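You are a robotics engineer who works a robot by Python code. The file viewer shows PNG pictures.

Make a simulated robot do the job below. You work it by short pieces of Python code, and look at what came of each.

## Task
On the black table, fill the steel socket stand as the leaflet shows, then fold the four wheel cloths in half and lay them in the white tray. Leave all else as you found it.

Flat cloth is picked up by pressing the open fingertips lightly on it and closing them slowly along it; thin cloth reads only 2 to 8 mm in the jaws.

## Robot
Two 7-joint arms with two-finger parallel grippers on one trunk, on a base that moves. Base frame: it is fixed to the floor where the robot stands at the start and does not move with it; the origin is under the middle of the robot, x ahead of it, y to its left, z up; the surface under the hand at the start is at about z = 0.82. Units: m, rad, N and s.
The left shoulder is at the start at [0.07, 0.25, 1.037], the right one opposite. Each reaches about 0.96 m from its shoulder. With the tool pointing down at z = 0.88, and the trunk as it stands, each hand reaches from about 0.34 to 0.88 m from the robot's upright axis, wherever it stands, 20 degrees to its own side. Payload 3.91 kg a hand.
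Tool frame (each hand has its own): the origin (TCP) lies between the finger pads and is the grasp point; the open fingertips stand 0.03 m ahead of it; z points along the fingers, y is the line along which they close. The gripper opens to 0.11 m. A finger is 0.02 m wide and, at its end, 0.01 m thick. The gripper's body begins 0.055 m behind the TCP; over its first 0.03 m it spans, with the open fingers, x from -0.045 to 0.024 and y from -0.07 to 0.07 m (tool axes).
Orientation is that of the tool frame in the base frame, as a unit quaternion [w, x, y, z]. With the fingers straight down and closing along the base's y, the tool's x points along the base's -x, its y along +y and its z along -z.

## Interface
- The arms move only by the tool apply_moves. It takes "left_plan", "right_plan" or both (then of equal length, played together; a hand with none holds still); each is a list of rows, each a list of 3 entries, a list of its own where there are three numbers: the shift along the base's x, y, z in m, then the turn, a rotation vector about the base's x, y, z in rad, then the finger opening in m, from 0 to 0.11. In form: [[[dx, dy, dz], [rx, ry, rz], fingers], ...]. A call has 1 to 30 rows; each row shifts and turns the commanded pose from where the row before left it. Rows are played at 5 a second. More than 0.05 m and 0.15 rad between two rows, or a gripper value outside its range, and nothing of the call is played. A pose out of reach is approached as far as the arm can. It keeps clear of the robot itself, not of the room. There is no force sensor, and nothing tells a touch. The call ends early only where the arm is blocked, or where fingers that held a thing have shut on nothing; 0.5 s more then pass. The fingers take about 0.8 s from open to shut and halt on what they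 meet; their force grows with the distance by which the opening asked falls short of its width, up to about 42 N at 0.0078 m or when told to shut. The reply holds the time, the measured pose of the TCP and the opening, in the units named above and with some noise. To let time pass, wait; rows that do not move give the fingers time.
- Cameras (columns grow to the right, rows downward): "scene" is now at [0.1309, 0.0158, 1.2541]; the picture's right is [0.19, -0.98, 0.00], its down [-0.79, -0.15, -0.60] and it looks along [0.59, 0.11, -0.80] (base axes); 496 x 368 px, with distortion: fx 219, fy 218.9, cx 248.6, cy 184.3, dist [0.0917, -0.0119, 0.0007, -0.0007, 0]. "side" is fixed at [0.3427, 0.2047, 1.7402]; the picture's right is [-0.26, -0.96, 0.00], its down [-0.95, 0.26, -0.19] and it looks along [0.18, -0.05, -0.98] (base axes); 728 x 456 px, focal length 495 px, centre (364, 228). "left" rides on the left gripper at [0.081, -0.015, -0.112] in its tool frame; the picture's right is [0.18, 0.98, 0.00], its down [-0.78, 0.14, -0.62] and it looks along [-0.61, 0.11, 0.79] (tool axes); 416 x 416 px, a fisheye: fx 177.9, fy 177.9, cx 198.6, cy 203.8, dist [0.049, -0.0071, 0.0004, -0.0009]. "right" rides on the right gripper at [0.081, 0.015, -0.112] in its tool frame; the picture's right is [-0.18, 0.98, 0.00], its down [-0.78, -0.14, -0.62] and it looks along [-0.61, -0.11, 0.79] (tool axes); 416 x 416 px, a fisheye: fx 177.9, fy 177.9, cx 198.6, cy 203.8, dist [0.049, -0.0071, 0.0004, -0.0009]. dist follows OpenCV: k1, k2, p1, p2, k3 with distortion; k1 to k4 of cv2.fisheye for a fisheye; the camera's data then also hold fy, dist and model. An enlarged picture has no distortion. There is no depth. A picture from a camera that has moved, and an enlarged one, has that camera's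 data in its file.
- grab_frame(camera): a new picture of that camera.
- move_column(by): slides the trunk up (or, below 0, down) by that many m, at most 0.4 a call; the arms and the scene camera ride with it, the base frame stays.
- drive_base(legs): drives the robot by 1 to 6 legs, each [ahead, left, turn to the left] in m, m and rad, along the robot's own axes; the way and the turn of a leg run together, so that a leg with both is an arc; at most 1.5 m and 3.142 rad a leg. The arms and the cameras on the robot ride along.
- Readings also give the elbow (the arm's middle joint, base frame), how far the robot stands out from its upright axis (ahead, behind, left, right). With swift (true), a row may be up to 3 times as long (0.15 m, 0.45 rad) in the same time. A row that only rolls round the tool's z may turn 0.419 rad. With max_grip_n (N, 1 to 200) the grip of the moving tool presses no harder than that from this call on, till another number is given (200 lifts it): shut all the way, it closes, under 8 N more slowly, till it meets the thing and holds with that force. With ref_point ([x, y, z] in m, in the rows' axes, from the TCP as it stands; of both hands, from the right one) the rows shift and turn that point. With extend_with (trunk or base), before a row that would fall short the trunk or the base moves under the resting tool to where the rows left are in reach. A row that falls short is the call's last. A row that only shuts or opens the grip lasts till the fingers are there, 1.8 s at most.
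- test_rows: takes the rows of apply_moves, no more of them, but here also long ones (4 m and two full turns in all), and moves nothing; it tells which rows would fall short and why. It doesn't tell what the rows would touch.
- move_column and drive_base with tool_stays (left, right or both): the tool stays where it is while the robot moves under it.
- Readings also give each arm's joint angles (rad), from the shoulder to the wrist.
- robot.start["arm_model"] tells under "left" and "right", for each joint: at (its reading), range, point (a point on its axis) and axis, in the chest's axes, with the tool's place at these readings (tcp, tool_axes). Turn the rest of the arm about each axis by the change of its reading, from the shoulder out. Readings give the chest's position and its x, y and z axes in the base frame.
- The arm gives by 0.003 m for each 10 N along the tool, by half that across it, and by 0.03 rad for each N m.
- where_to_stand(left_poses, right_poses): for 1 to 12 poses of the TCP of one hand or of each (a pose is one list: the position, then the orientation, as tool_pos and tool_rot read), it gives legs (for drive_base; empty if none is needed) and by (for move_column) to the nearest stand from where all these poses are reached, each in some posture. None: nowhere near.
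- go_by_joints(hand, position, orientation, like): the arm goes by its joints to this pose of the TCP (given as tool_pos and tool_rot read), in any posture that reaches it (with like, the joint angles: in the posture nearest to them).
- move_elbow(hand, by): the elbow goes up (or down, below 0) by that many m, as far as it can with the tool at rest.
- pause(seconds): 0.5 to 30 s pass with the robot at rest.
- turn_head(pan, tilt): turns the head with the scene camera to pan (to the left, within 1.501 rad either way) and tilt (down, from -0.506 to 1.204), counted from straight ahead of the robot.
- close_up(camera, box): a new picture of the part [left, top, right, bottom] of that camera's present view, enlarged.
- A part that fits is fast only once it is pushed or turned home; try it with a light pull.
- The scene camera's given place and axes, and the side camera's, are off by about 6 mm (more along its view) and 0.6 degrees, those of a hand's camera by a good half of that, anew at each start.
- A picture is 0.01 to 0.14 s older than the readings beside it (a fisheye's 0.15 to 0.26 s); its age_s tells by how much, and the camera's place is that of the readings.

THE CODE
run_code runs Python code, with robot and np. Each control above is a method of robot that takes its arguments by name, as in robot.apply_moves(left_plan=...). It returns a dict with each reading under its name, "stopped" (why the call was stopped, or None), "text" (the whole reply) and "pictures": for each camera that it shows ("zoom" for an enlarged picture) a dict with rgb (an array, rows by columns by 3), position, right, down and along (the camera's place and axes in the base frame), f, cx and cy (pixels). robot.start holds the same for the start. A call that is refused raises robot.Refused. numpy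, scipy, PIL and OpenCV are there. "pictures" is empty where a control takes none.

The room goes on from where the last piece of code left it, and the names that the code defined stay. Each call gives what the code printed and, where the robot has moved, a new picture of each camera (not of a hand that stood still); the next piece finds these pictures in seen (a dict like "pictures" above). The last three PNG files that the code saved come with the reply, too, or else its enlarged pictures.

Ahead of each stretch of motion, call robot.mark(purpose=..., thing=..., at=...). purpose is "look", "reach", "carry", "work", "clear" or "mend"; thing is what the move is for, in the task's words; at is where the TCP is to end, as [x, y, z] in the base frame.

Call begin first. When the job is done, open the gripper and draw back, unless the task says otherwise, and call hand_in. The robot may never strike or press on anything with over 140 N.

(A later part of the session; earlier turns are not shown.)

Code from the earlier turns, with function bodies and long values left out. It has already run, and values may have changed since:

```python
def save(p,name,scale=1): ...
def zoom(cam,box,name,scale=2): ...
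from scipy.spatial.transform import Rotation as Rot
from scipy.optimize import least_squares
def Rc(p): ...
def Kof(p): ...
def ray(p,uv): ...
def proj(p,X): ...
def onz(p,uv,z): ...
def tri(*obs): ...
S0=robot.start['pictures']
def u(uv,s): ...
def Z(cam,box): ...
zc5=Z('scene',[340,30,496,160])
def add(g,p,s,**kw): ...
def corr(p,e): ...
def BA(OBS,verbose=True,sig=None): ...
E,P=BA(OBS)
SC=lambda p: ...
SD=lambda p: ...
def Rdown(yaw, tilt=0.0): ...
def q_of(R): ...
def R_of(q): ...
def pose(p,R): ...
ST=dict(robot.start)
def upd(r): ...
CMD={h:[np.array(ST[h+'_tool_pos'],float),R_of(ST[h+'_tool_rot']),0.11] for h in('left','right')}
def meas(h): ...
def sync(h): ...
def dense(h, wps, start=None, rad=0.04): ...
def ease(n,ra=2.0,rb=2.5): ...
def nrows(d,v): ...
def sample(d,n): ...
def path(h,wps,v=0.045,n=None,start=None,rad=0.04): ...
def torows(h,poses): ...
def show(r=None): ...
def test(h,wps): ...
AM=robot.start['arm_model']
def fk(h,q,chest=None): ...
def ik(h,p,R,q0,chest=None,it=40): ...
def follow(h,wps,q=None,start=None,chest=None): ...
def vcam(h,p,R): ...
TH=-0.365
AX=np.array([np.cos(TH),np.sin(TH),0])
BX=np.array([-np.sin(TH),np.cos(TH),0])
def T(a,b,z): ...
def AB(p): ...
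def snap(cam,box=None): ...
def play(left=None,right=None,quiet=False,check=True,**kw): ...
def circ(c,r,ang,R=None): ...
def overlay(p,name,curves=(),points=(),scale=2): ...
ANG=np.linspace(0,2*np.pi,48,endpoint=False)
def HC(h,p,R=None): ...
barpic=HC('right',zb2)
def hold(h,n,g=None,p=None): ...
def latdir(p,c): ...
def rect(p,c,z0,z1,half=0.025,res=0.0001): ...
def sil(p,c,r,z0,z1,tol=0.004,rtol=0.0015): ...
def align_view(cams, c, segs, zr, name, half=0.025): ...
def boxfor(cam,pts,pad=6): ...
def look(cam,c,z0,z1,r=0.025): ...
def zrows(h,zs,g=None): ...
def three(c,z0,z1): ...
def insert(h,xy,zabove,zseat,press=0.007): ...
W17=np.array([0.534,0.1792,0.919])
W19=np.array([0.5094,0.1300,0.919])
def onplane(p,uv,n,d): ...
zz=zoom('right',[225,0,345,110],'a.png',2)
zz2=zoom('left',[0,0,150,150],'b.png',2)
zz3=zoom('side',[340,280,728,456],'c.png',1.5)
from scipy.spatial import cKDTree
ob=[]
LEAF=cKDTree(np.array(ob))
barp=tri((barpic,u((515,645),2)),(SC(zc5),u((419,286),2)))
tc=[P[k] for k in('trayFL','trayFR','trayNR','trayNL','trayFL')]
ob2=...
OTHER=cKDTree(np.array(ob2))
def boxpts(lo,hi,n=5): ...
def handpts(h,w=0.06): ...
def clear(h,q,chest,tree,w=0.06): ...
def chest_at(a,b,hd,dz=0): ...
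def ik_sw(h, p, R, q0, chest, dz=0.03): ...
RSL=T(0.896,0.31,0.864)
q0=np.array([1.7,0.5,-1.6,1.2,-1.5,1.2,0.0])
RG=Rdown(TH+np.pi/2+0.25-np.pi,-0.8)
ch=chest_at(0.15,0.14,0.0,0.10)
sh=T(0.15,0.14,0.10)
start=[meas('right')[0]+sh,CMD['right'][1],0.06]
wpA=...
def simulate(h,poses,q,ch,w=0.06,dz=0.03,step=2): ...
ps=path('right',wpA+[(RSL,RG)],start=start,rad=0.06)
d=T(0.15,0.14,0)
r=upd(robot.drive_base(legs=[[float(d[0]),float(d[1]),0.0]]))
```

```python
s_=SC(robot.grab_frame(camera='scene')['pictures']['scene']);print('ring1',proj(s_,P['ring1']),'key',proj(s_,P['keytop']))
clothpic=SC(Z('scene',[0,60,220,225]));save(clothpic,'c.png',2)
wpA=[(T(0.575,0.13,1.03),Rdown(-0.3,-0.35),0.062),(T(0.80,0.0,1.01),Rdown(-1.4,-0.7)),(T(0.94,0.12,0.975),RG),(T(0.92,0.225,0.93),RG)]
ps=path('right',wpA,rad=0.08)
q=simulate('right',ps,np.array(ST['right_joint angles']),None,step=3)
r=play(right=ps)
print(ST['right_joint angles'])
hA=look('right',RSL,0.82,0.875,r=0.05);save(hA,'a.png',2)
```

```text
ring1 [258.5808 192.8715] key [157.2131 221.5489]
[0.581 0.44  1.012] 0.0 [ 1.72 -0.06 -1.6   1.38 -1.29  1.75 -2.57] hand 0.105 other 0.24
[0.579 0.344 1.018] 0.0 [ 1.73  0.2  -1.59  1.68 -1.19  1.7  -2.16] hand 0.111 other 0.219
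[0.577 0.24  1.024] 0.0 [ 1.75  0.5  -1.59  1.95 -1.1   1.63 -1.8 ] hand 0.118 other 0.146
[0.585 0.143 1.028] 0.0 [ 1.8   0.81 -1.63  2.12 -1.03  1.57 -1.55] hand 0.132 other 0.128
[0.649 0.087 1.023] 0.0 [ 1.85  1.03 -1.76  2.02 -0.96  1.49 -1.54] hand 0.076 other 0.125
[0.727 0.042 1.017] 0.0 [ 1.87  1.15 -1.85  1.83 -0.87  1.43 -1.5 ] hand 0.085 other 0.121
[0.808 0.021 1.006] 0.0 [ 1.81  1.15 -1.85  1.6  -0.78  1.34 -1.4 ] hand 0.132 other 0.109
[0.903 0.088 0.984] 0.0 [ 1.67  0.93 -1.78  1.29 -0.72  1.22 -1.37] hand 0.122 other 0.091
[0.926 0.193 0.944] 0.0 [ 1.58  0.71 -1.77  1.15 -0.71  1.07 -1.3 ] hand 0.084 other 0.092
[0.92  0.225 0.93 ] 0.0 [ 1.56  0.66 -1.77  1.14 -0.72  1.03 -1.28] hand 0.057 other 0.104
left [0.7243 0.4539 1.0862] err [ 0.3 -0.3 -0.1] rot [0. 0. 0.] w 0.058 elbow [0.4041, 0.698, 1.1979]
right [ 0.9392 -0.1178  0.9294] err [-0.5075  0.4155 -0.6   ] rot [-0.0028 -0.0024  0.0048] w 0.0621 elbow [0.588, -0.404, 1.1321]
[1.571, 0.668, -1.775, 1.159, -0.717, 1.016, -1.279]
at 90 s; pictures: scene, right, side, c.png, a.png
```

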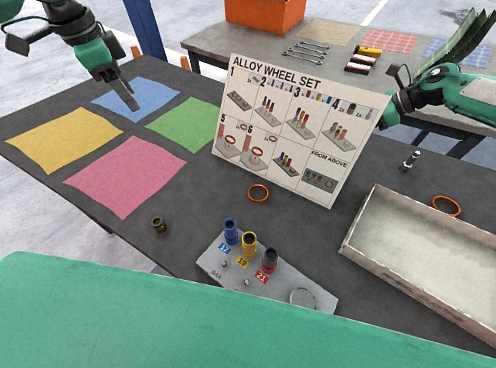

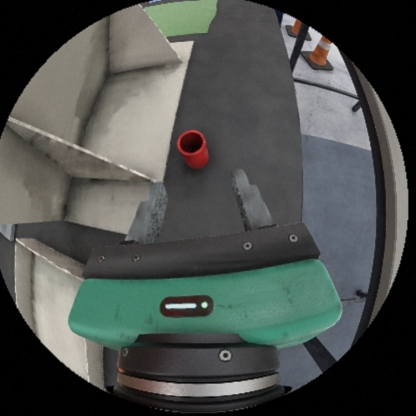

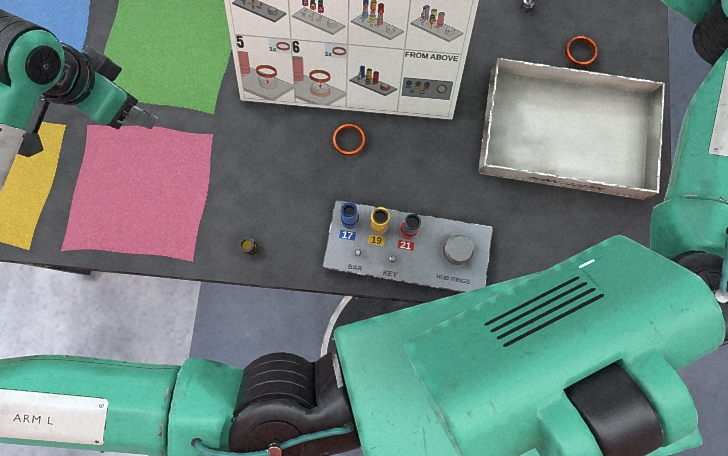

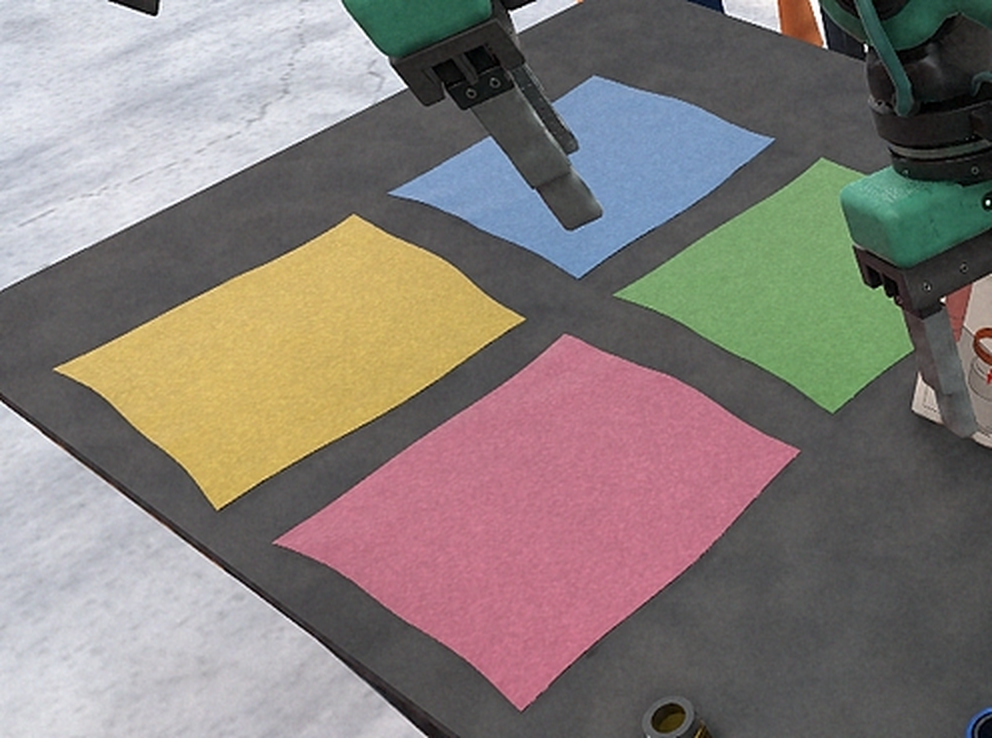

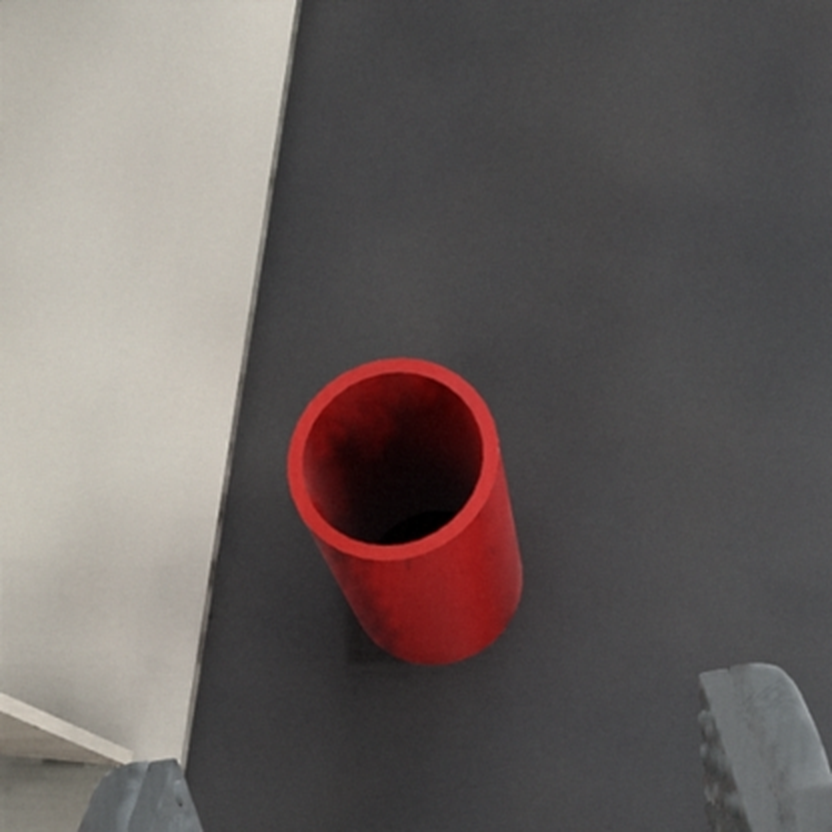

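```python
def fitcirc(p,uvs,z,s=2):
    X=np.array([onz(p,u(q,s),z)[:2] for q in uvs]);A=np.c_[2*X,np.ones(len(X))];c=np.linalg.lstsq(A,(X**2).sum(1),rcond=None)[0]
    return np.array([c[0],c[1],z]),np.sqrt(c[2]+c[0]**2+c[1]**2)
c,rr=fitcirc(hA,[(287,468),(500,450),(400,358),(388,561)],0.8705);print(AB(c),rr)
print('bottom',fitcirc(hA,[(522,585),(500,640),(440,664),(380,645)],0.821)[0]@np.c_[AX,BX])
print('rib foot',AB(onz(hA,u((133,762),2),0.825)),'plate edge',AB(onz(hA,u((215,520),2),0.825)))
gs=np.array([c[0],c[1],0.857])
ps=path('right',[(gs+T(0.007,-0.028,0.03),RG,0.058),(gs,RG,0.056)],v=0.025)
q=simulate('right',ps,np.array(ST['right_joint angles']),None,step=3)
r=play(right=ps)
hA=look('right',gs,0.82,0.875,r=0.045)
p,R=meas('right');w=ST['right_gripper_width']
overlay(hA,'a.png',[[p+R.apply([x,s*w/2,z]) for z in np.linspace(-0.02,0.03,30)] for s in(1,-1) for x in(0.01,)]+[circ((p[0],p[1],0.8705),0.017,ANG)])
```

```text
[0.8947 0.3038 0.8705] 0.01704187018044731
bottom [0.8956 0.3031]
rib foot [0.841  0.2613 0.825 ] plate edge [0.8499 0.3115 0.825 ]
[0.918 0.229 0.926] 0.0 [ 1.56  0.65 -1.77  1.14 -0.72  1.02 -1.28] hand 0.053 other 0.105
[0.902 0.276 0.886] 0.0 [ 1.5   0.57 -1.78  1.12 -0.74  0.93 -1.26] hand 0.021 other 0.092
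[0.895 0.304 0.857] 0.0 [ 1.46  0.5  -1.79  1.08 -0.73  0.88 -1.28] hand 0.023 other 0.092
left [0.7244 0.4542 1.0861] err [ 0.4  0.  -0.2] rot [0. 0. 0.] w 0.058 elbow [0.4041, 0.698, 1.1979]
right [ 0.9439 -0.0353  0.8565] err [-0.3358  0.2568 -0.5   ] rot [-0.0025  0.0024  0.0007] w 0.0575 elbow [0.6178, -0.351, 1.0969]
at 91 s; pictures: scene, right, side, a.png
```

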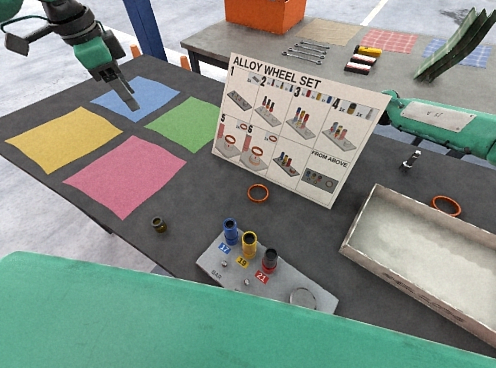

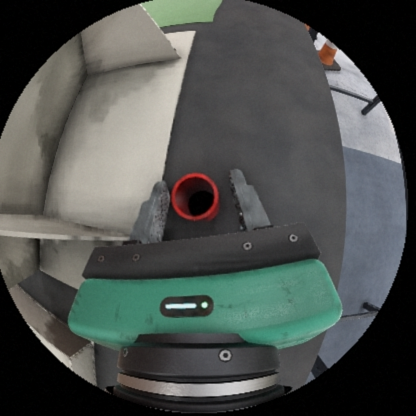

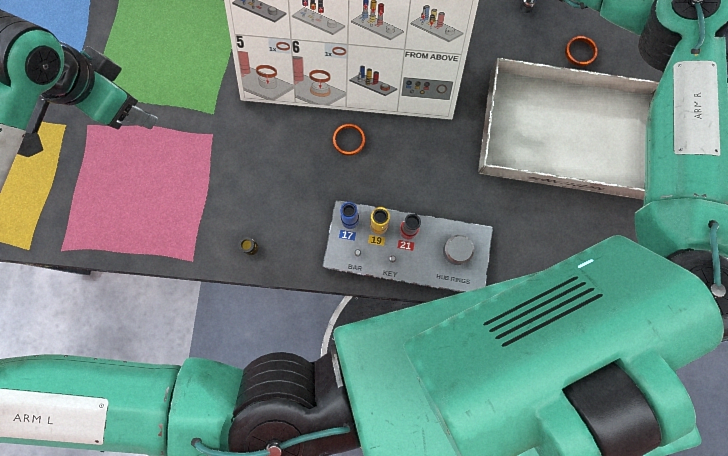

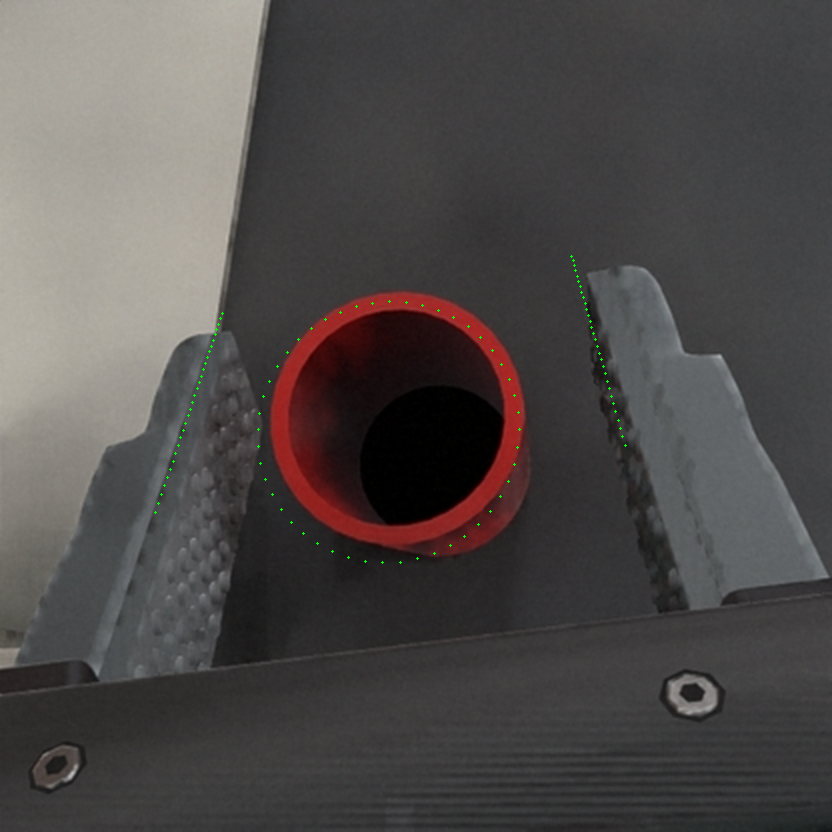

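```python
r=play(right=[(gs,RG,0.04),(gs,RG,0.0),(gs,RG,0.0)],check=False)
assert 0.030<ST['right_gripper_width']<0.036
grip_z=meas('right')[0][2]
rpic=look('right',gs,0.82,0.875,r=0.03);save(rpic,'a.png',2);rpose=meas('right')
robot.mark(purpose='carry',thing='red sleeve',at=[0.486,0.08,0.906])
ps=path('right',[(gs+T(0.008,-0.012,0.045),),(T(0.935,0.15,0.985),),(T(0.85,0.03,1.01),),(T(0.72,0.03,1.02),)],rad=0.05)
q=simulate('right',ps,np.array(ST['right_joint angles']),None,step=3)
r=play(right=ps)
r=upd(robot.drive_base(legs=[[-0.12,0.0,0.0]]));print(r['stopped'],r['robot x, y, heading'])
sync('left');sync('right');show()
```

```text
left [0.7244 0.4542 1.0861] err [ 0.4  0.  -0.2] rot [0. 0. 0.] w 0.058 elbow [0.4041, 0.698, 1.1979]
right [ 0.9434 -0.0355  0.856 ] err [-0.8358  0.0568 -1.    ] rot [-0.0033 -0.0007  0.001 ] w 0.0324 elbow [0.6181, -0.3519, 1.0971]
[0.896 0.301 0.867] 0.0 [ 1.48  0.51 -1.79  1.09 -0.73  0.89 -1.27] hand 0.024 other 0.096
[0.918 0.225 0.941] 0.0 [ 1.58  0.67 -1.77  1.15 -0.72  1.03 -1.26] hand 0.058 other 0.113
[0.913 0.121 0.991] 0.0 [ 1.67  0.88 -1.78  1.27 -0.7   1.15 -1.29] hand 0.107 other 0.104
[0.834 0.035 1.01 ] 0.0 [ 1.8   1.17 -1.85  1.61 -0.74  1.14 -1.23] hand 0.128 other 0.103
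[0.728 0.03  1.019] 0.0 [ 2.04  1.36 -2.05  1.98 -0.81  1.03 -1.08] hand 0.11 other 0.123
[0.72 0.03 1.02] 0.0 [ 2.07  1.37 -2.09  2.   -0.81  1.03 -1.06] hand 0.11 other 0.124
left [0.7248 0.4531 1.086 ] err [ 0.8 -1.1 -0.3] rot [0.0027 0.0009 0.0001] w 0.058 elbow [0.4059, 0.698, 1.1979]
right [ 0.6829 -0.2295  1.0195] err [-0.3776 -0.5202 -0.5   ] rot [-0.0027 -0.0002 -0.0004] w 0.0324 elbow [0.3499, -0.5619, 1.152]
None [0.0696, 0.0794, -0.005]
left [0.6055 0.4537 1.084 ] err [0. 0. 0.] rot [0. 0. 0.] w 0.058 elbow [0.284, 0.6979, 1.198]
right [ 0.5646 -0.2285  1.0172] err [0. 0. 0.] rot [0. 0. 0.] w 0.0324 elbow [0.2302, -0.561, 1.152]
at 98 s; pictures: scene, right, left, side, a.png
```

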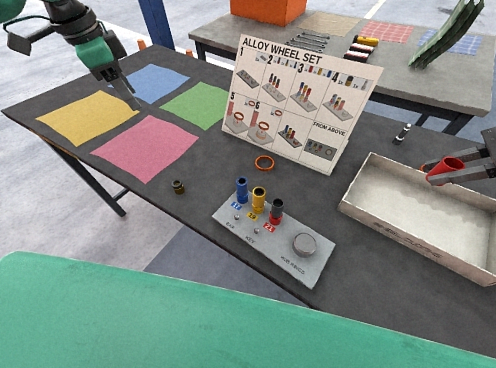

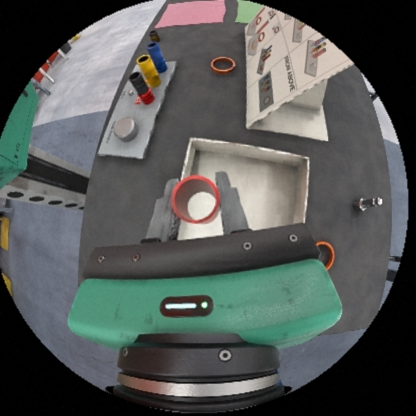

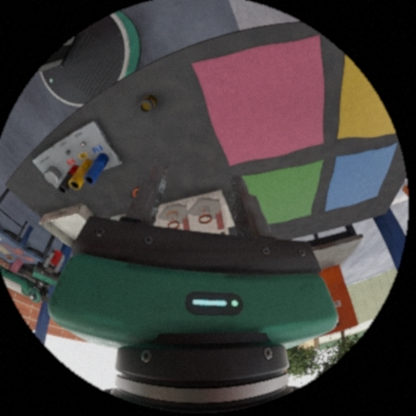

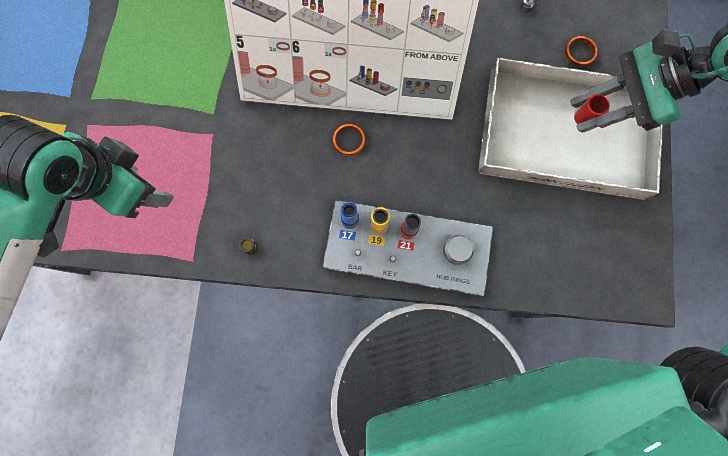

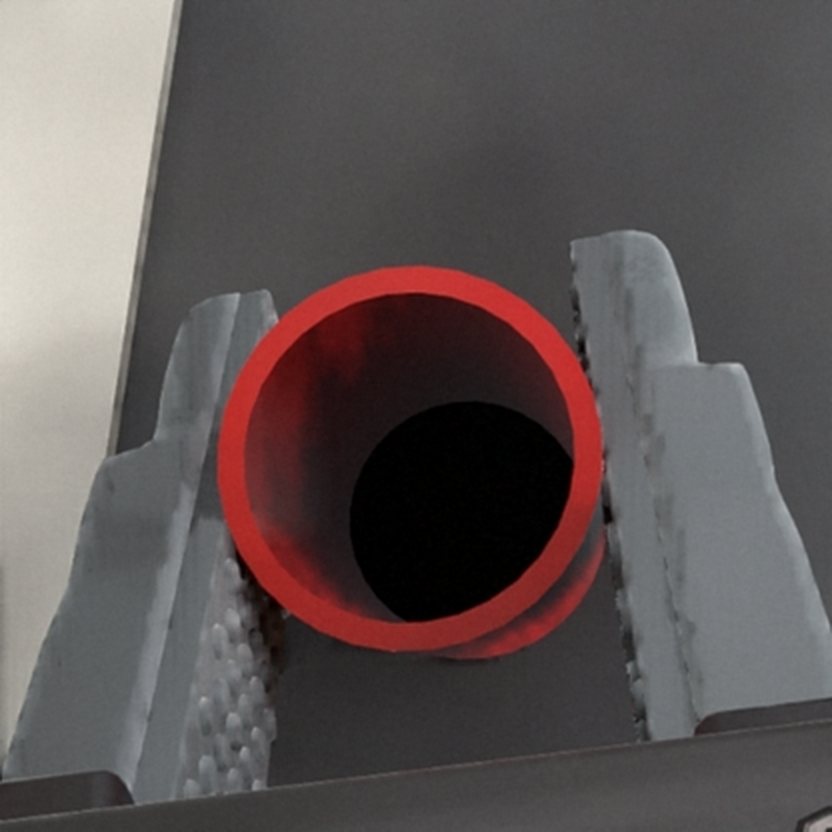

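```python
zch=zoom('right',[0,70,90,210],'c.png',2)
s_=look('scene',P['p19'],0.83,0.92,r=0.07)
W21=np.array([0.4859,0.0799,0.919])
for c_,r_ in((W17,0.0163),(W19,0.0163),(W21,0.0163)): print(np.array(sil(s_,c_,r_,0.838,0.852,0.008))*1000)
RG2=Rdown(-1.88,-0.8)
t=np.array([0.4855,0.079,0.968])
r=play(right=path('right',[(t+[0.01,-0.04,0.025],RG2),(t,RG2)],rad=0.04))
print(ST['right_joint angles'])
cams=three(W21,0.87,0.97)
o=align_view(cams[1:],W21,[(0.014,0.875,0.895,0.008),(0.017,0.93,0.945,0.008,0.001)],(0.85,0.98),'a.png',half=0.03)
save(cams[0],'b.png',2)
```

```text
[ -0.      15.9    276.1254]
[ -0.3     16.3    328.3118]
[ -1.1    15.8   311.501]
left [0.6021 0.455  1.0857] err [-3.4  1.3  1.7] rot [-0.0016 -0.0037 -0.0016] w 0.058 elbow [0.2819, 0.6981, 1.197]
right [0.4819 0.0803 0.9705] err [-3.6  1.3  2.5] rot [ 0.0024 -0.0002  0.0026] w 0.0324 elbow [0.4559, -0.4141, 1.177]
[1.719, 0.7, -1.833, 2.388, -2.098, 0.674, 0.684]
n [-0.051  -0.9987] offsets/radii mm [[-0.85, 13.95], [-3.8, 16.3]]
n [-0.9955  0.0945] offsets/radii mm [[2.65, 12.55], [1.55, 16.65]]
at 100 s; pictures: scene, right, left, side, c.png, a.png, b.png
```

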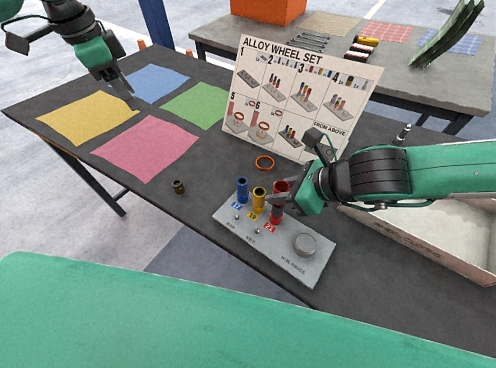

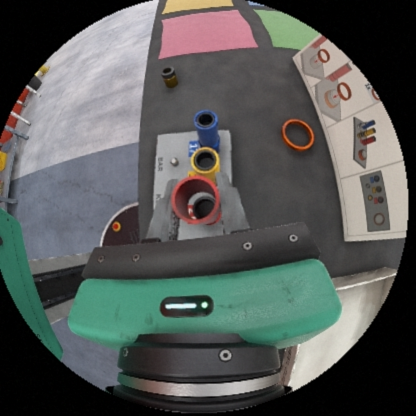

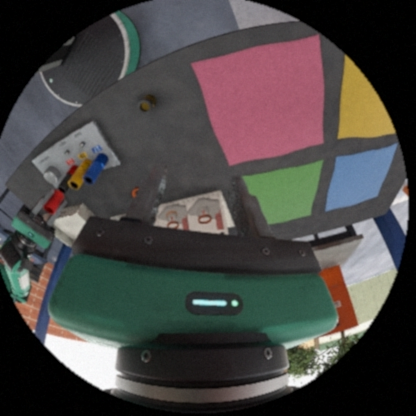

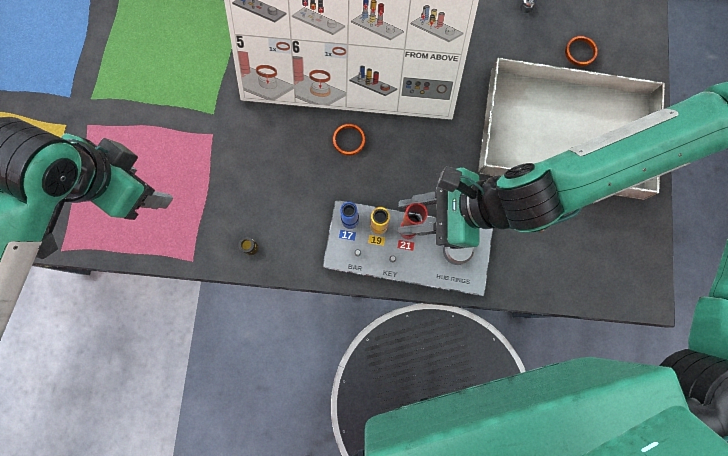

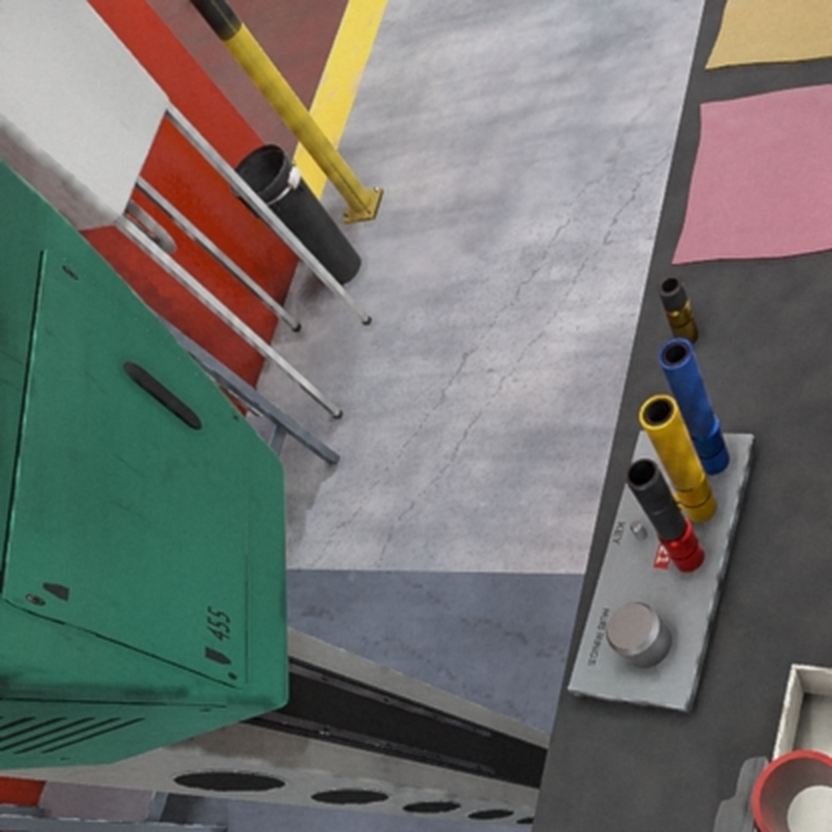

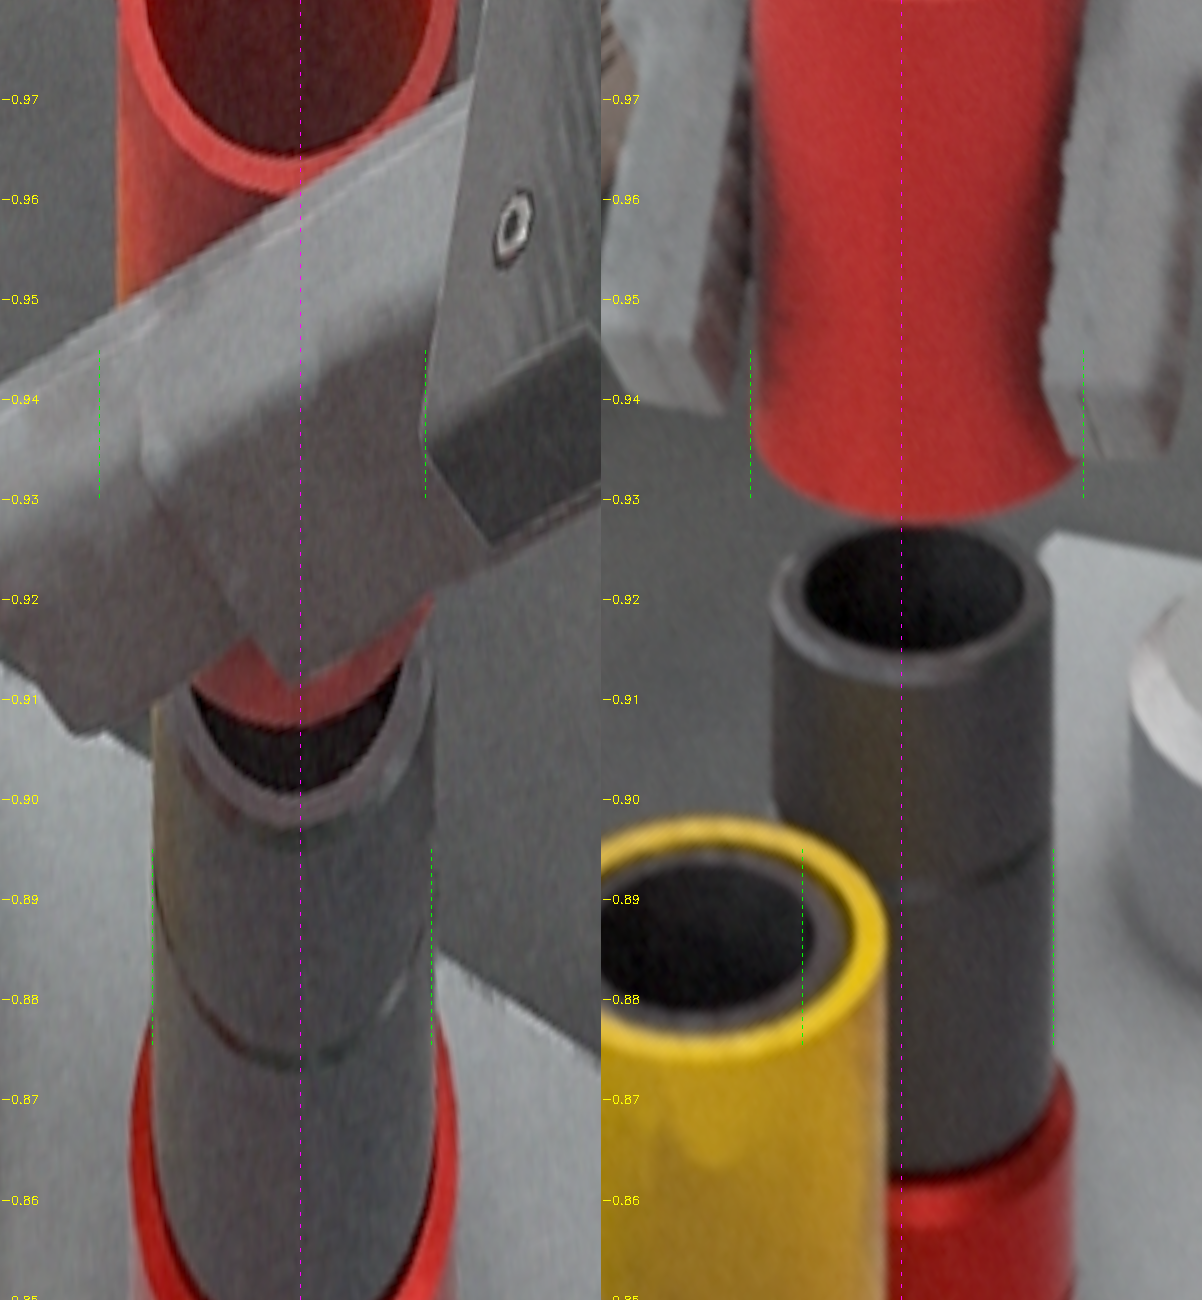

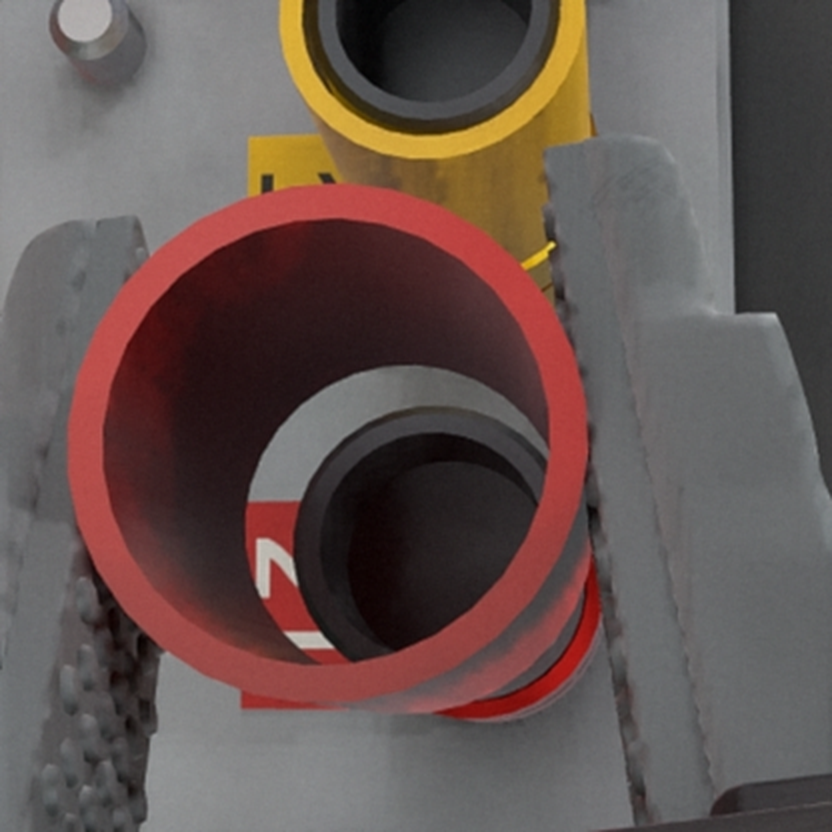

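```python
for h,e in(('left',(-0.0034,0.0013,0.0017)),('right',(-0.0034,0.0013,0.0028))): CMD[h][0]=CMD[h][0]+e
zb_=meas('right')[0][2]-(grip_z-0.821)
c1=fitcirc(cams[0],[(246,520),(410,365),(300,407),(270,610),(510,404)],zb_);c2=fitcirc(cams[0],[(293,560),(440,406),(333,453),(520,434),(320,640)],0.9175);c3=fitcirc(cams[0],[(67,450),(588,440),(335,183),(335,703)],zb_+0.05)
print(c1,c2,c3,(c1[0]-c2[0])*1000)
hc=HC('right',zch)
print('chest bottom',[onplane(hc,u(q,2),np.array([1.,0,0]),0.07+x) for q in((285,462),(287,705)) for x in(0.08,0.12,0.16)])
```

```text
(array([0.4832, 0.0798, 0.9355]), np.float64(0.014331026406924331)) (array([0.484 , 0.0787, 0.9175]), np.float64(0.01436606610363544)) (array([0.4832, 0.0791, 0.9855]), np.float64(0.016828357397022216)) [-0.8412  1.1122 18.    ]
chest bottom [array([0.15  , 0.2355, 0.9098]), array([0.19  , 0.19  , 0.9323]), array([0.23  , 0.1446, 0.9548]), array([ 0.15  , -0.0159,  0.9104]), array([ 0.19  , -0.038 ,  0.9329]), array([ 0.23  , -0.06  ,  0.9553])]
at 100 s; pictures: none, as the robot has not moved
```

```python
xy=CMD['right'][0][:2]+[0.0008,-0.0008]
r=play(right=[(np.array([xy[0],xy[1],z]),RG2,0.0) for z in(0.966,0.960,0.955,0.950,0.946)],check=False)
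if abs(meas('right')[0][2]-0.946)<0.002:
    robot.mark(purpose='work',thing='red sleeve',at=[float(xy[0]),float(xy[1]),0.905])
    r=play(right=zrows('right',[0.938,0.928,0.918,0.911,0.906,0.902,0.8995,0.8995,0.9035]),check=False)
cams=three(W21,0.83,0.93)
o=align_view(cams[1:],W21,[(0.0163,0.84,0.855,0.005)],(0.79,0.94),'a.png')
save(cams[0],'b.png',1.5)
```

```text
left [0.6022 0.455  1.0855] err [ 0.1  0.  -0.2] rot [-0.0016 -0.0037 -0.0016] w 0.058 elbow [0.2819, 0.6981, 1.197]
right [0.483  0.0791 0.9457] err [ 0.1 -0.4 -0.3] rot [ 0.0024 -0.0002  0.0026] w 0.0324 elbow [0.458, -0.4142, 1.1578]
left [0.6024 0.4549 1.0855] err [ 0.3 -0.1 -0.2] rot [-0.0016 -0.0037 -0.0016] w 0.058 elbow [0.2819, 0.6981, 1.197]
right [0.4833 0.0792 0.9035] err [ 0.4 -0.3  0. ] rot [ 0.0003 -0.0017  0.0035] w 0.0324 elbow [0.4601, -0.4109, 1.122]
n [-0.0506 -0.9987] offsets/radii mm [[-0.75, 16.25]]
n [-0.9955  0.0952] offsets/radii mm [[-0.6, 17.5]]
at 104 s; pictures: scene, right, side, a.png, b.png
```

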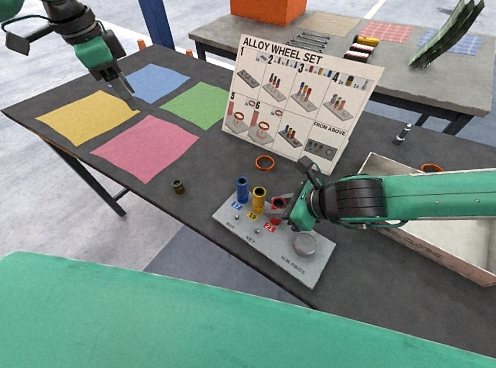

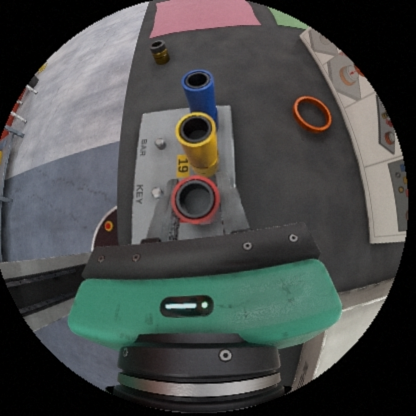

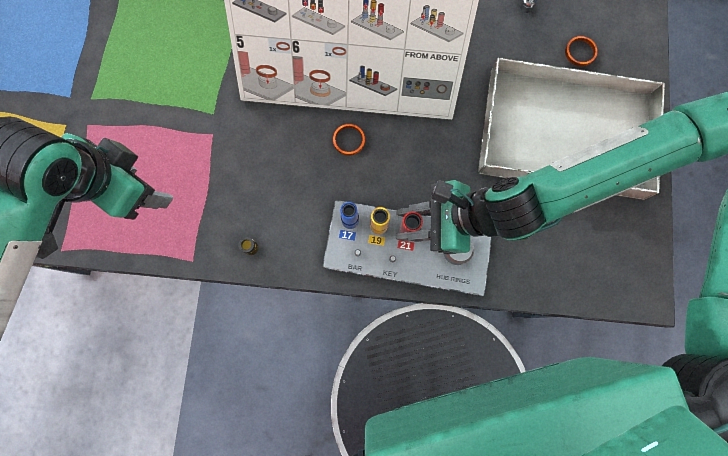

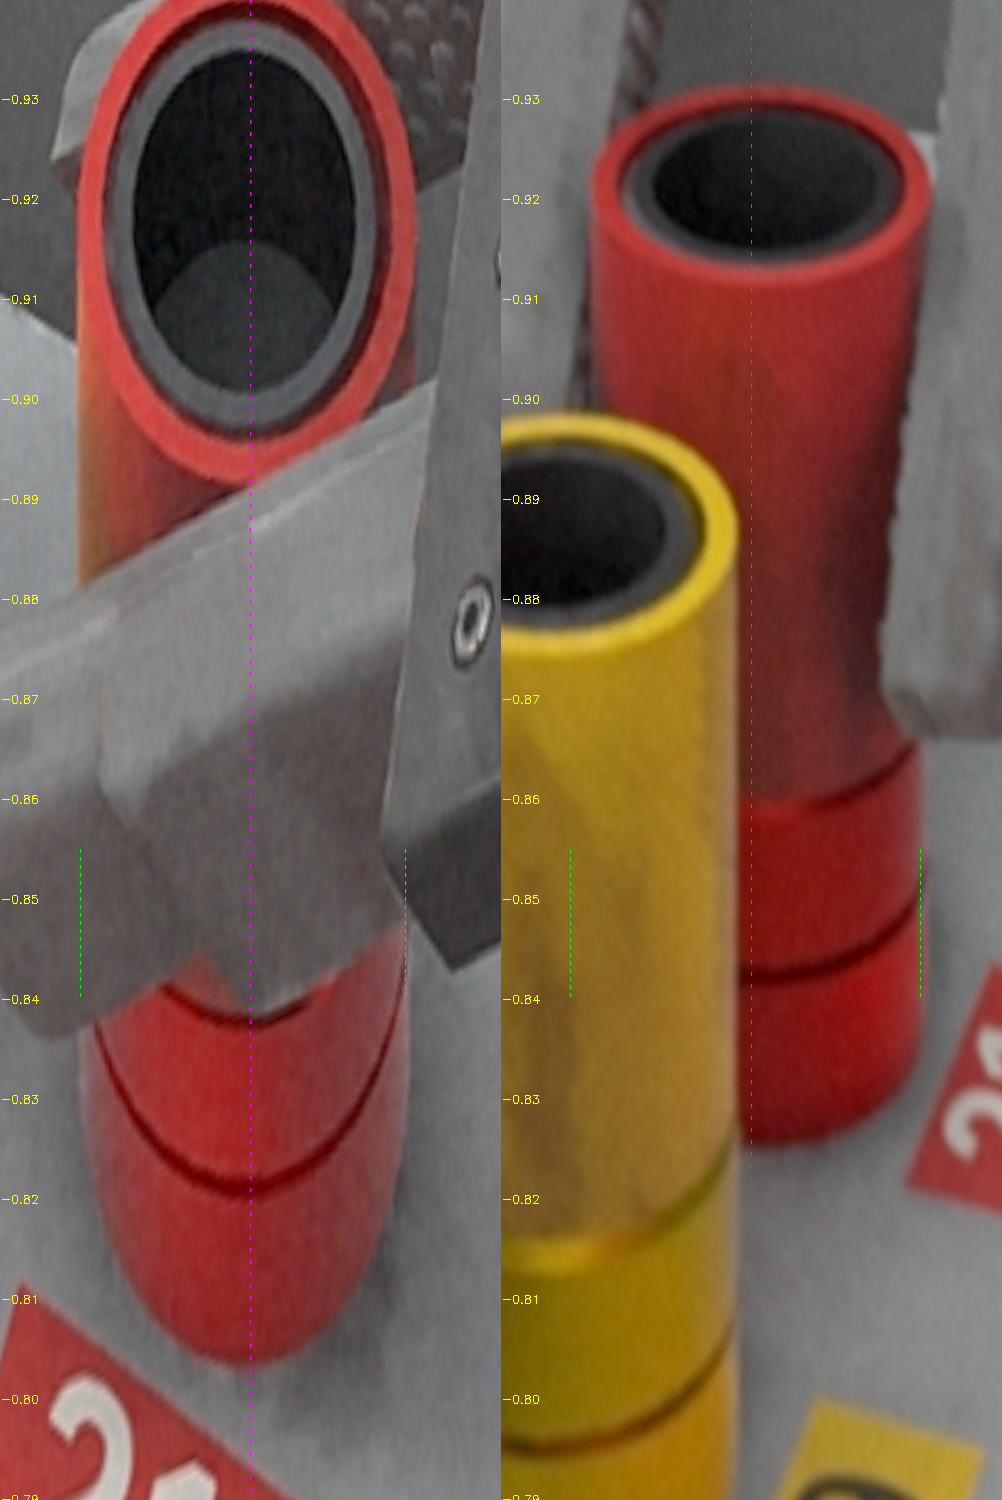

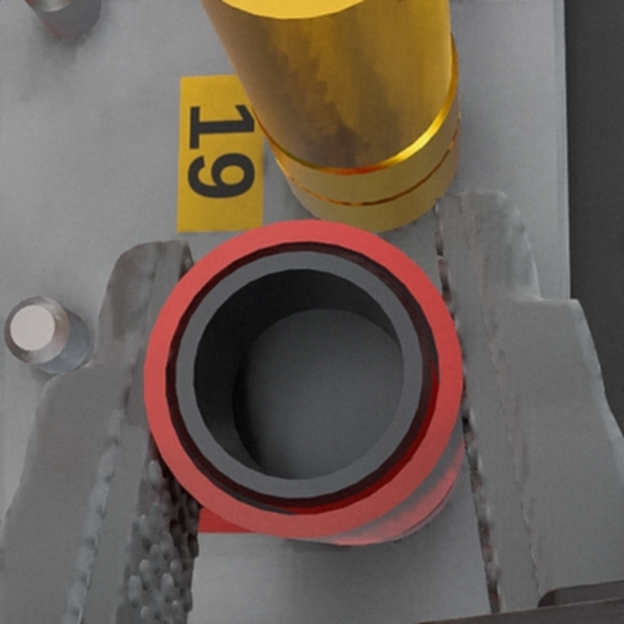

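```python
robot.mark(purpose='clear',thing='red sleeve',at=[0.47,0.03,0.96])
r=play(right=zrows('right',[0.9025])+zrows('right',[0.9025,0.9025],g=0.056),check=False,quiet=True)
p0=CMD['right'][0].copy()
RBR=Rdown(-0.4,0.26)
bar=np.array([0.879,-0.2885,0.882])
robot.mark(purpose='reach',thing='extension bar',at=list(bar))
ps=path('right',[(p0+[-0.012,-0.04,0.055],),((0.60,-0.20,1.0),Rdown(-1.0,-0.25)),(bar+[-0.03,0.0,0.085],RBR,0.05),(bar+[-0.006,0.002,0.04],),(bar,)],rad=0.05)
q=simulate('right',ps,np.array(ST['right_joint angles']),None,step=3)
r=play(right=ps)
print(ST['right_joint angles'])
hA=look('right',bar,0.82,0.90);sC=look('scene',bar,0.82,0.90)
o=align_view([hA,sC],bar,[(0.0115,0.823,0.835,0.007),(0.008,0.855,0.872,0.007)],(0.79,0.91),'a.png',half=0.04)
```

```text
[0.423 0.24  0.911] 0.0 [ 1.54  0.72 -1.85  2.35 -2.27  0.67  0.66] hand 0.193 other 0.096
[0.462 0.174 0.965] 0.0 [ 1.65  0.94 -1.75  2.35 -1.65  0.75 -0.01] hand 0.187 other 0.111
[0.541 0.106 0.981] 0.0 [ 1.75  1.03 -1.75  2.13 -1.22  1.09 -0.76] hand 0.139 other 0.084
[0.621 0.041 0.996] 0.0 [ 1.82  1.01 -1.77  1.89 -1.18  1.44 -1.25] hand 0.127 other 0.104
[0.739 0.03  0.987] 0.0 [ 1.77  0.88 -1.76  1.59 -1.39  1.51 -1.7 ] hand 0.093 other 0.089
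[0.867 0.033 0.971] 0.0 [ 1.71  0.72 -1.77  1.23 -1.6   1.38 -2.17] hand 0.084 other 0.066
[0.923 0.044 0.891] 0.0 [ 1.58  0.59 -1.79  0.96 -1.62  1.21 -2.34] wrist 0.081 other 0.03
[0.924 0.044 0.882] 0.0 [ 1.57  0.58 -1.8   0.94 -1.62  1.2  -2.34] wrist 0.083 other 0.03
left [0.6022 0.4547 1.0858] err [ 0.1 -0.3  0.1] rot [-0.0017 -0.0036  0.0002] w 0.058 elbow [0.2819, 0.699, 1.1961]
right [ 0.8791 -0.2895  0.8816] err [ 0.1 -1.  -0.4] rot [0.0038 0.0037 0.0047] w 0.0504 elbow [0.4852, -0.3729, 1.1591]
[1.663, 0.572, -1.998, 0.965, -1.471, 1.121, -2.344]
n [-0.5159 -0.8567] offsets/radii mm [[2.65, 12.55], [2.5, 8.0]]
n [-0.4904 -0.8715] offsets/radii mm [[1.3, 12.5], [0.7, 7.4]]
at 109 s; pictures: scene, right, side, a.png
```

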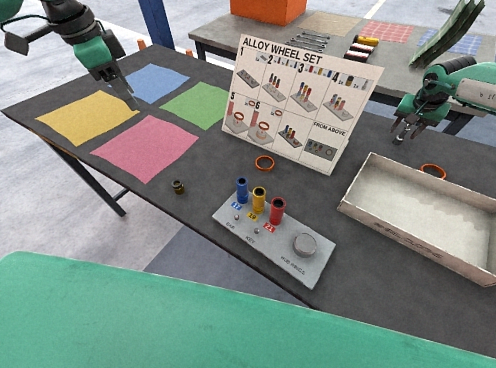

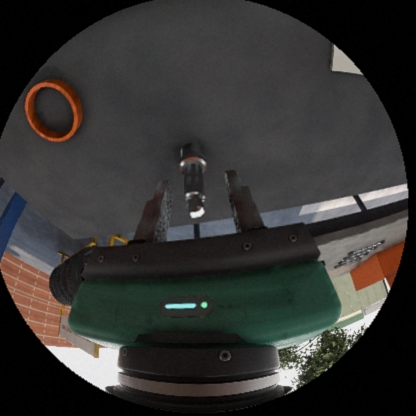

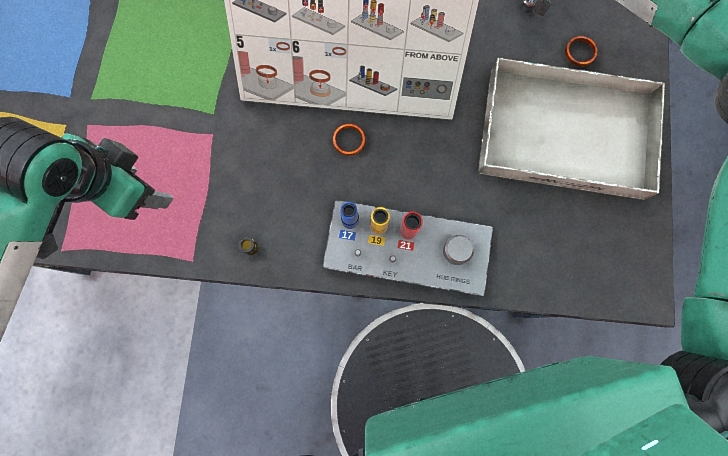

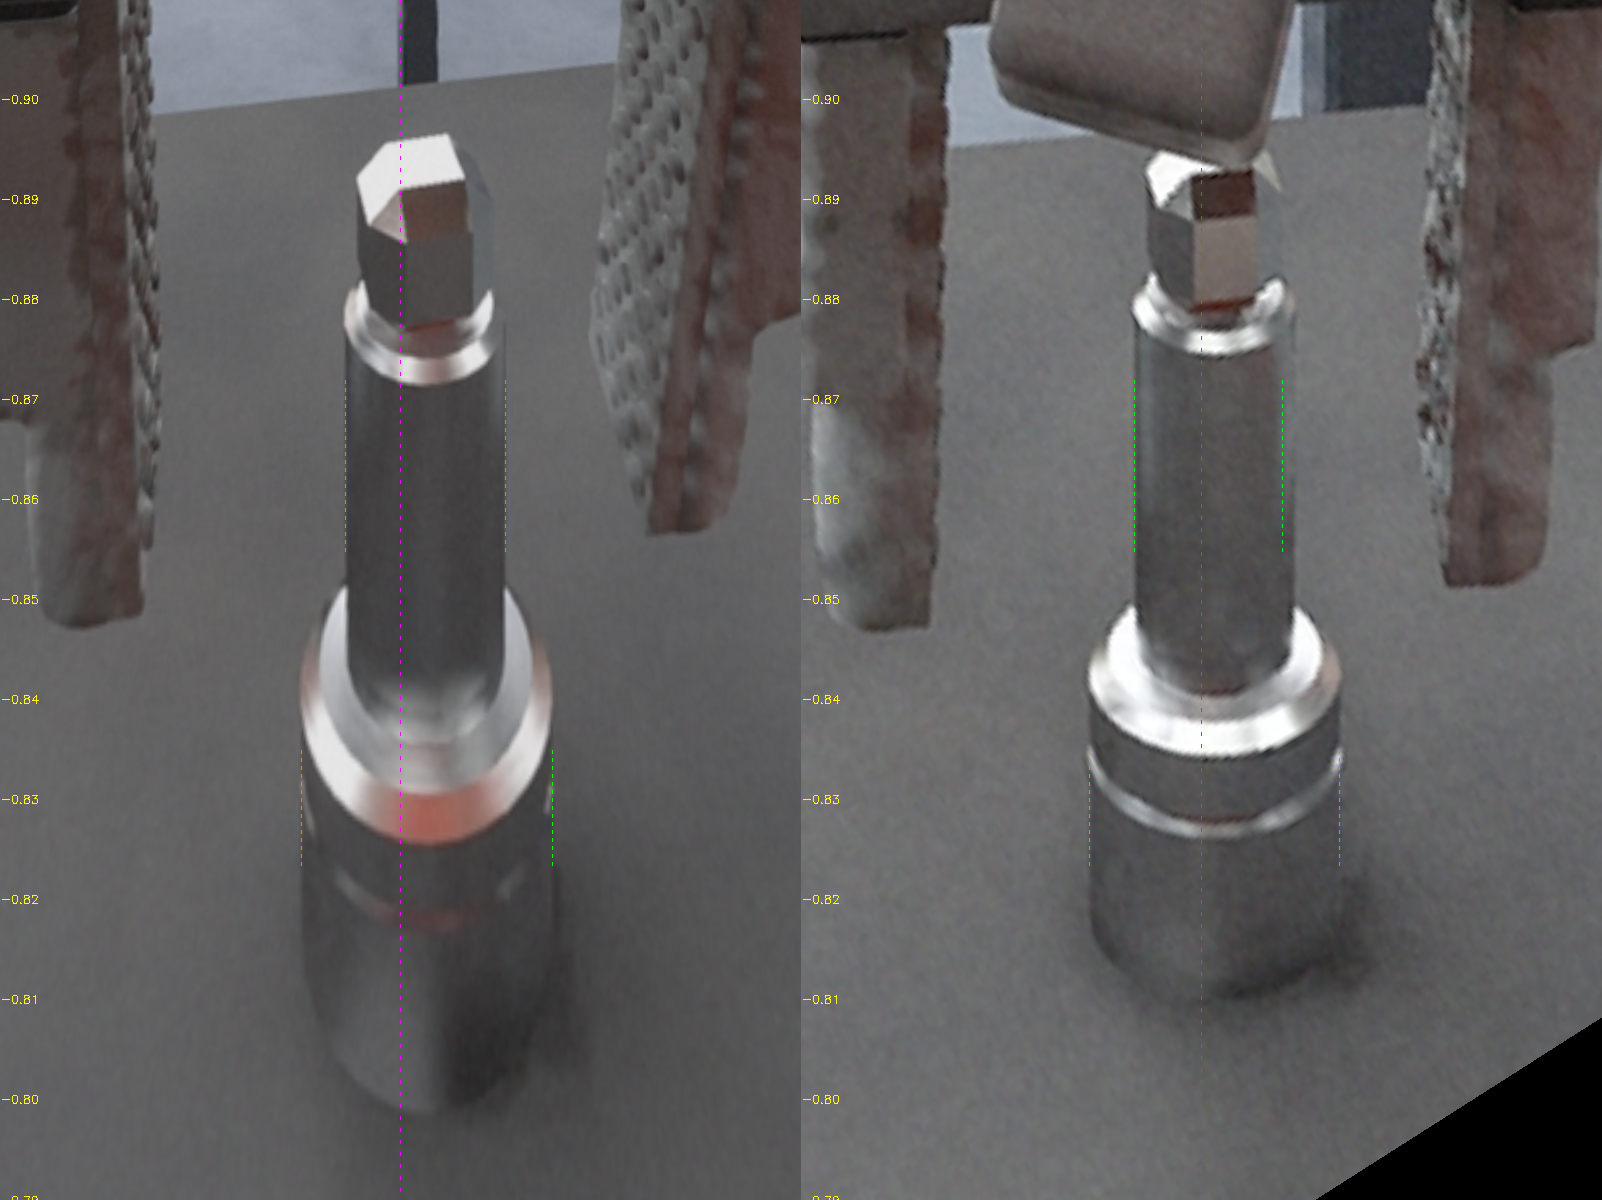

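```python
g=bar+np.array([-0.5159,-0.8567,0])*0.0017
r=play(right=[(g,RBR,0.034),(g,RBR,0.019),(g,RBR,0.0),(g,RBR,0.0)],check=False,max_grip_n=40)
assert 0.013<ST['right_gripper_width']<0.019
gz=meas('right')[0][2]
RB2=Rdown(0.0,0.26)
WB=P['bar']
t=np.array([WB[0],WB[1]+0.001,gz+0.046])
robot.mark(purpose='carry',thing='extension bar',at=[float(t[0]),float(t[1]),0.896])
ps=path('right',[(g+[-0.015,0,0.085],),((0.60,-0.15,1.005),),(t+[-0.008,-0.03,0.075],RB2),(t+[0,0,0.03],),(t,)],rad=0.06)
q=simulate('right',ps,np.array(ST['right_joint angles']),None,step=4)
r=play(right=ps)
cams=three(WB,0.83,0.92)
o=align_view(cams,WB,[(0.006,0.836,0.843),(0.0125,0.868,0.882,0.006)],(0.80,0.91),'a.png')
```

```text
left [0.6022 0.4545 1.0857] err [ 0.1 -0.5  0. ] rot [-0.0016 -0.0037 -0.0016] w 0.058 elbow [0.2819, 0.699, 1.1961]
right [ 0.8785 -0.291   0.8817] err [ 0.377  -1.0436 -0.3   ] rot [0.0022 0.006  0.0044] w 0.0154 elbow [0.4852, -0.3729, 1.1591]
[0.922 0.042 0.893] 0.0 [ 1.59  0.6  -1.8   0.97 -1.63  1.22 -2.33] wrist 0.083 other 0.028
[0.826 0.048 0.978] 0.0 [ 1.73  0.78 -1.75  1.43 -1.68  1.39 -2.07] hand 0.068 other 0.096
[0.658 0.069 0.999] 0.0 [ 1.78  0.89 -1.71  1.98 -1.69  1.52 -1.65] hand 0.085 other 0.099
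[0.524 0.162 1.004] 0.0 [ 1.74  0.64 -1.6   2.18 -1.67  1.61 -1.35] hand 0.181 other 0.107
[0.402 0.282 1.003] 0.0 [ 1.71  0.21 -1.54  2.12 -1.66  1.65 -1.2 ] upper 0.259 other 0.202
[0.374 0.338 0.928] 0.0 [ 1.62  0.04 -1.67  2.   -1.81  1.56 -1.17] upper 0.218 other 0.218
left [0.6023 0.4552 1.0855] err [ 0.2  0.2 -0.2] rot [-0.0016 -0.0037 -0.0016] w 0.058 elbow [0.2828, 0.6981, 1.1968]
right [0.4702 0.182  0.927 ] err [ 0.2936  0.0046 -0.7   ] rot [-0.0022  0.0014  0.0017] w 0.0154 elbow [0.518, -0.1419, 1.2671]
n [-0.1603 -0.9871] offsets/radii mm [[-1.35, 4.55], [-0.65, 12.65]]
n [ 0.298  -0.9546] offsets/radii mm [[-0.7, 5.9], [-0.25, 12.25]]
n [-0.9859  0.1676] offsets/radii mm [[2.1, 4.7], [3.0, 12.1]]
at 115 s; pictures: scene, right, side, a.png
```

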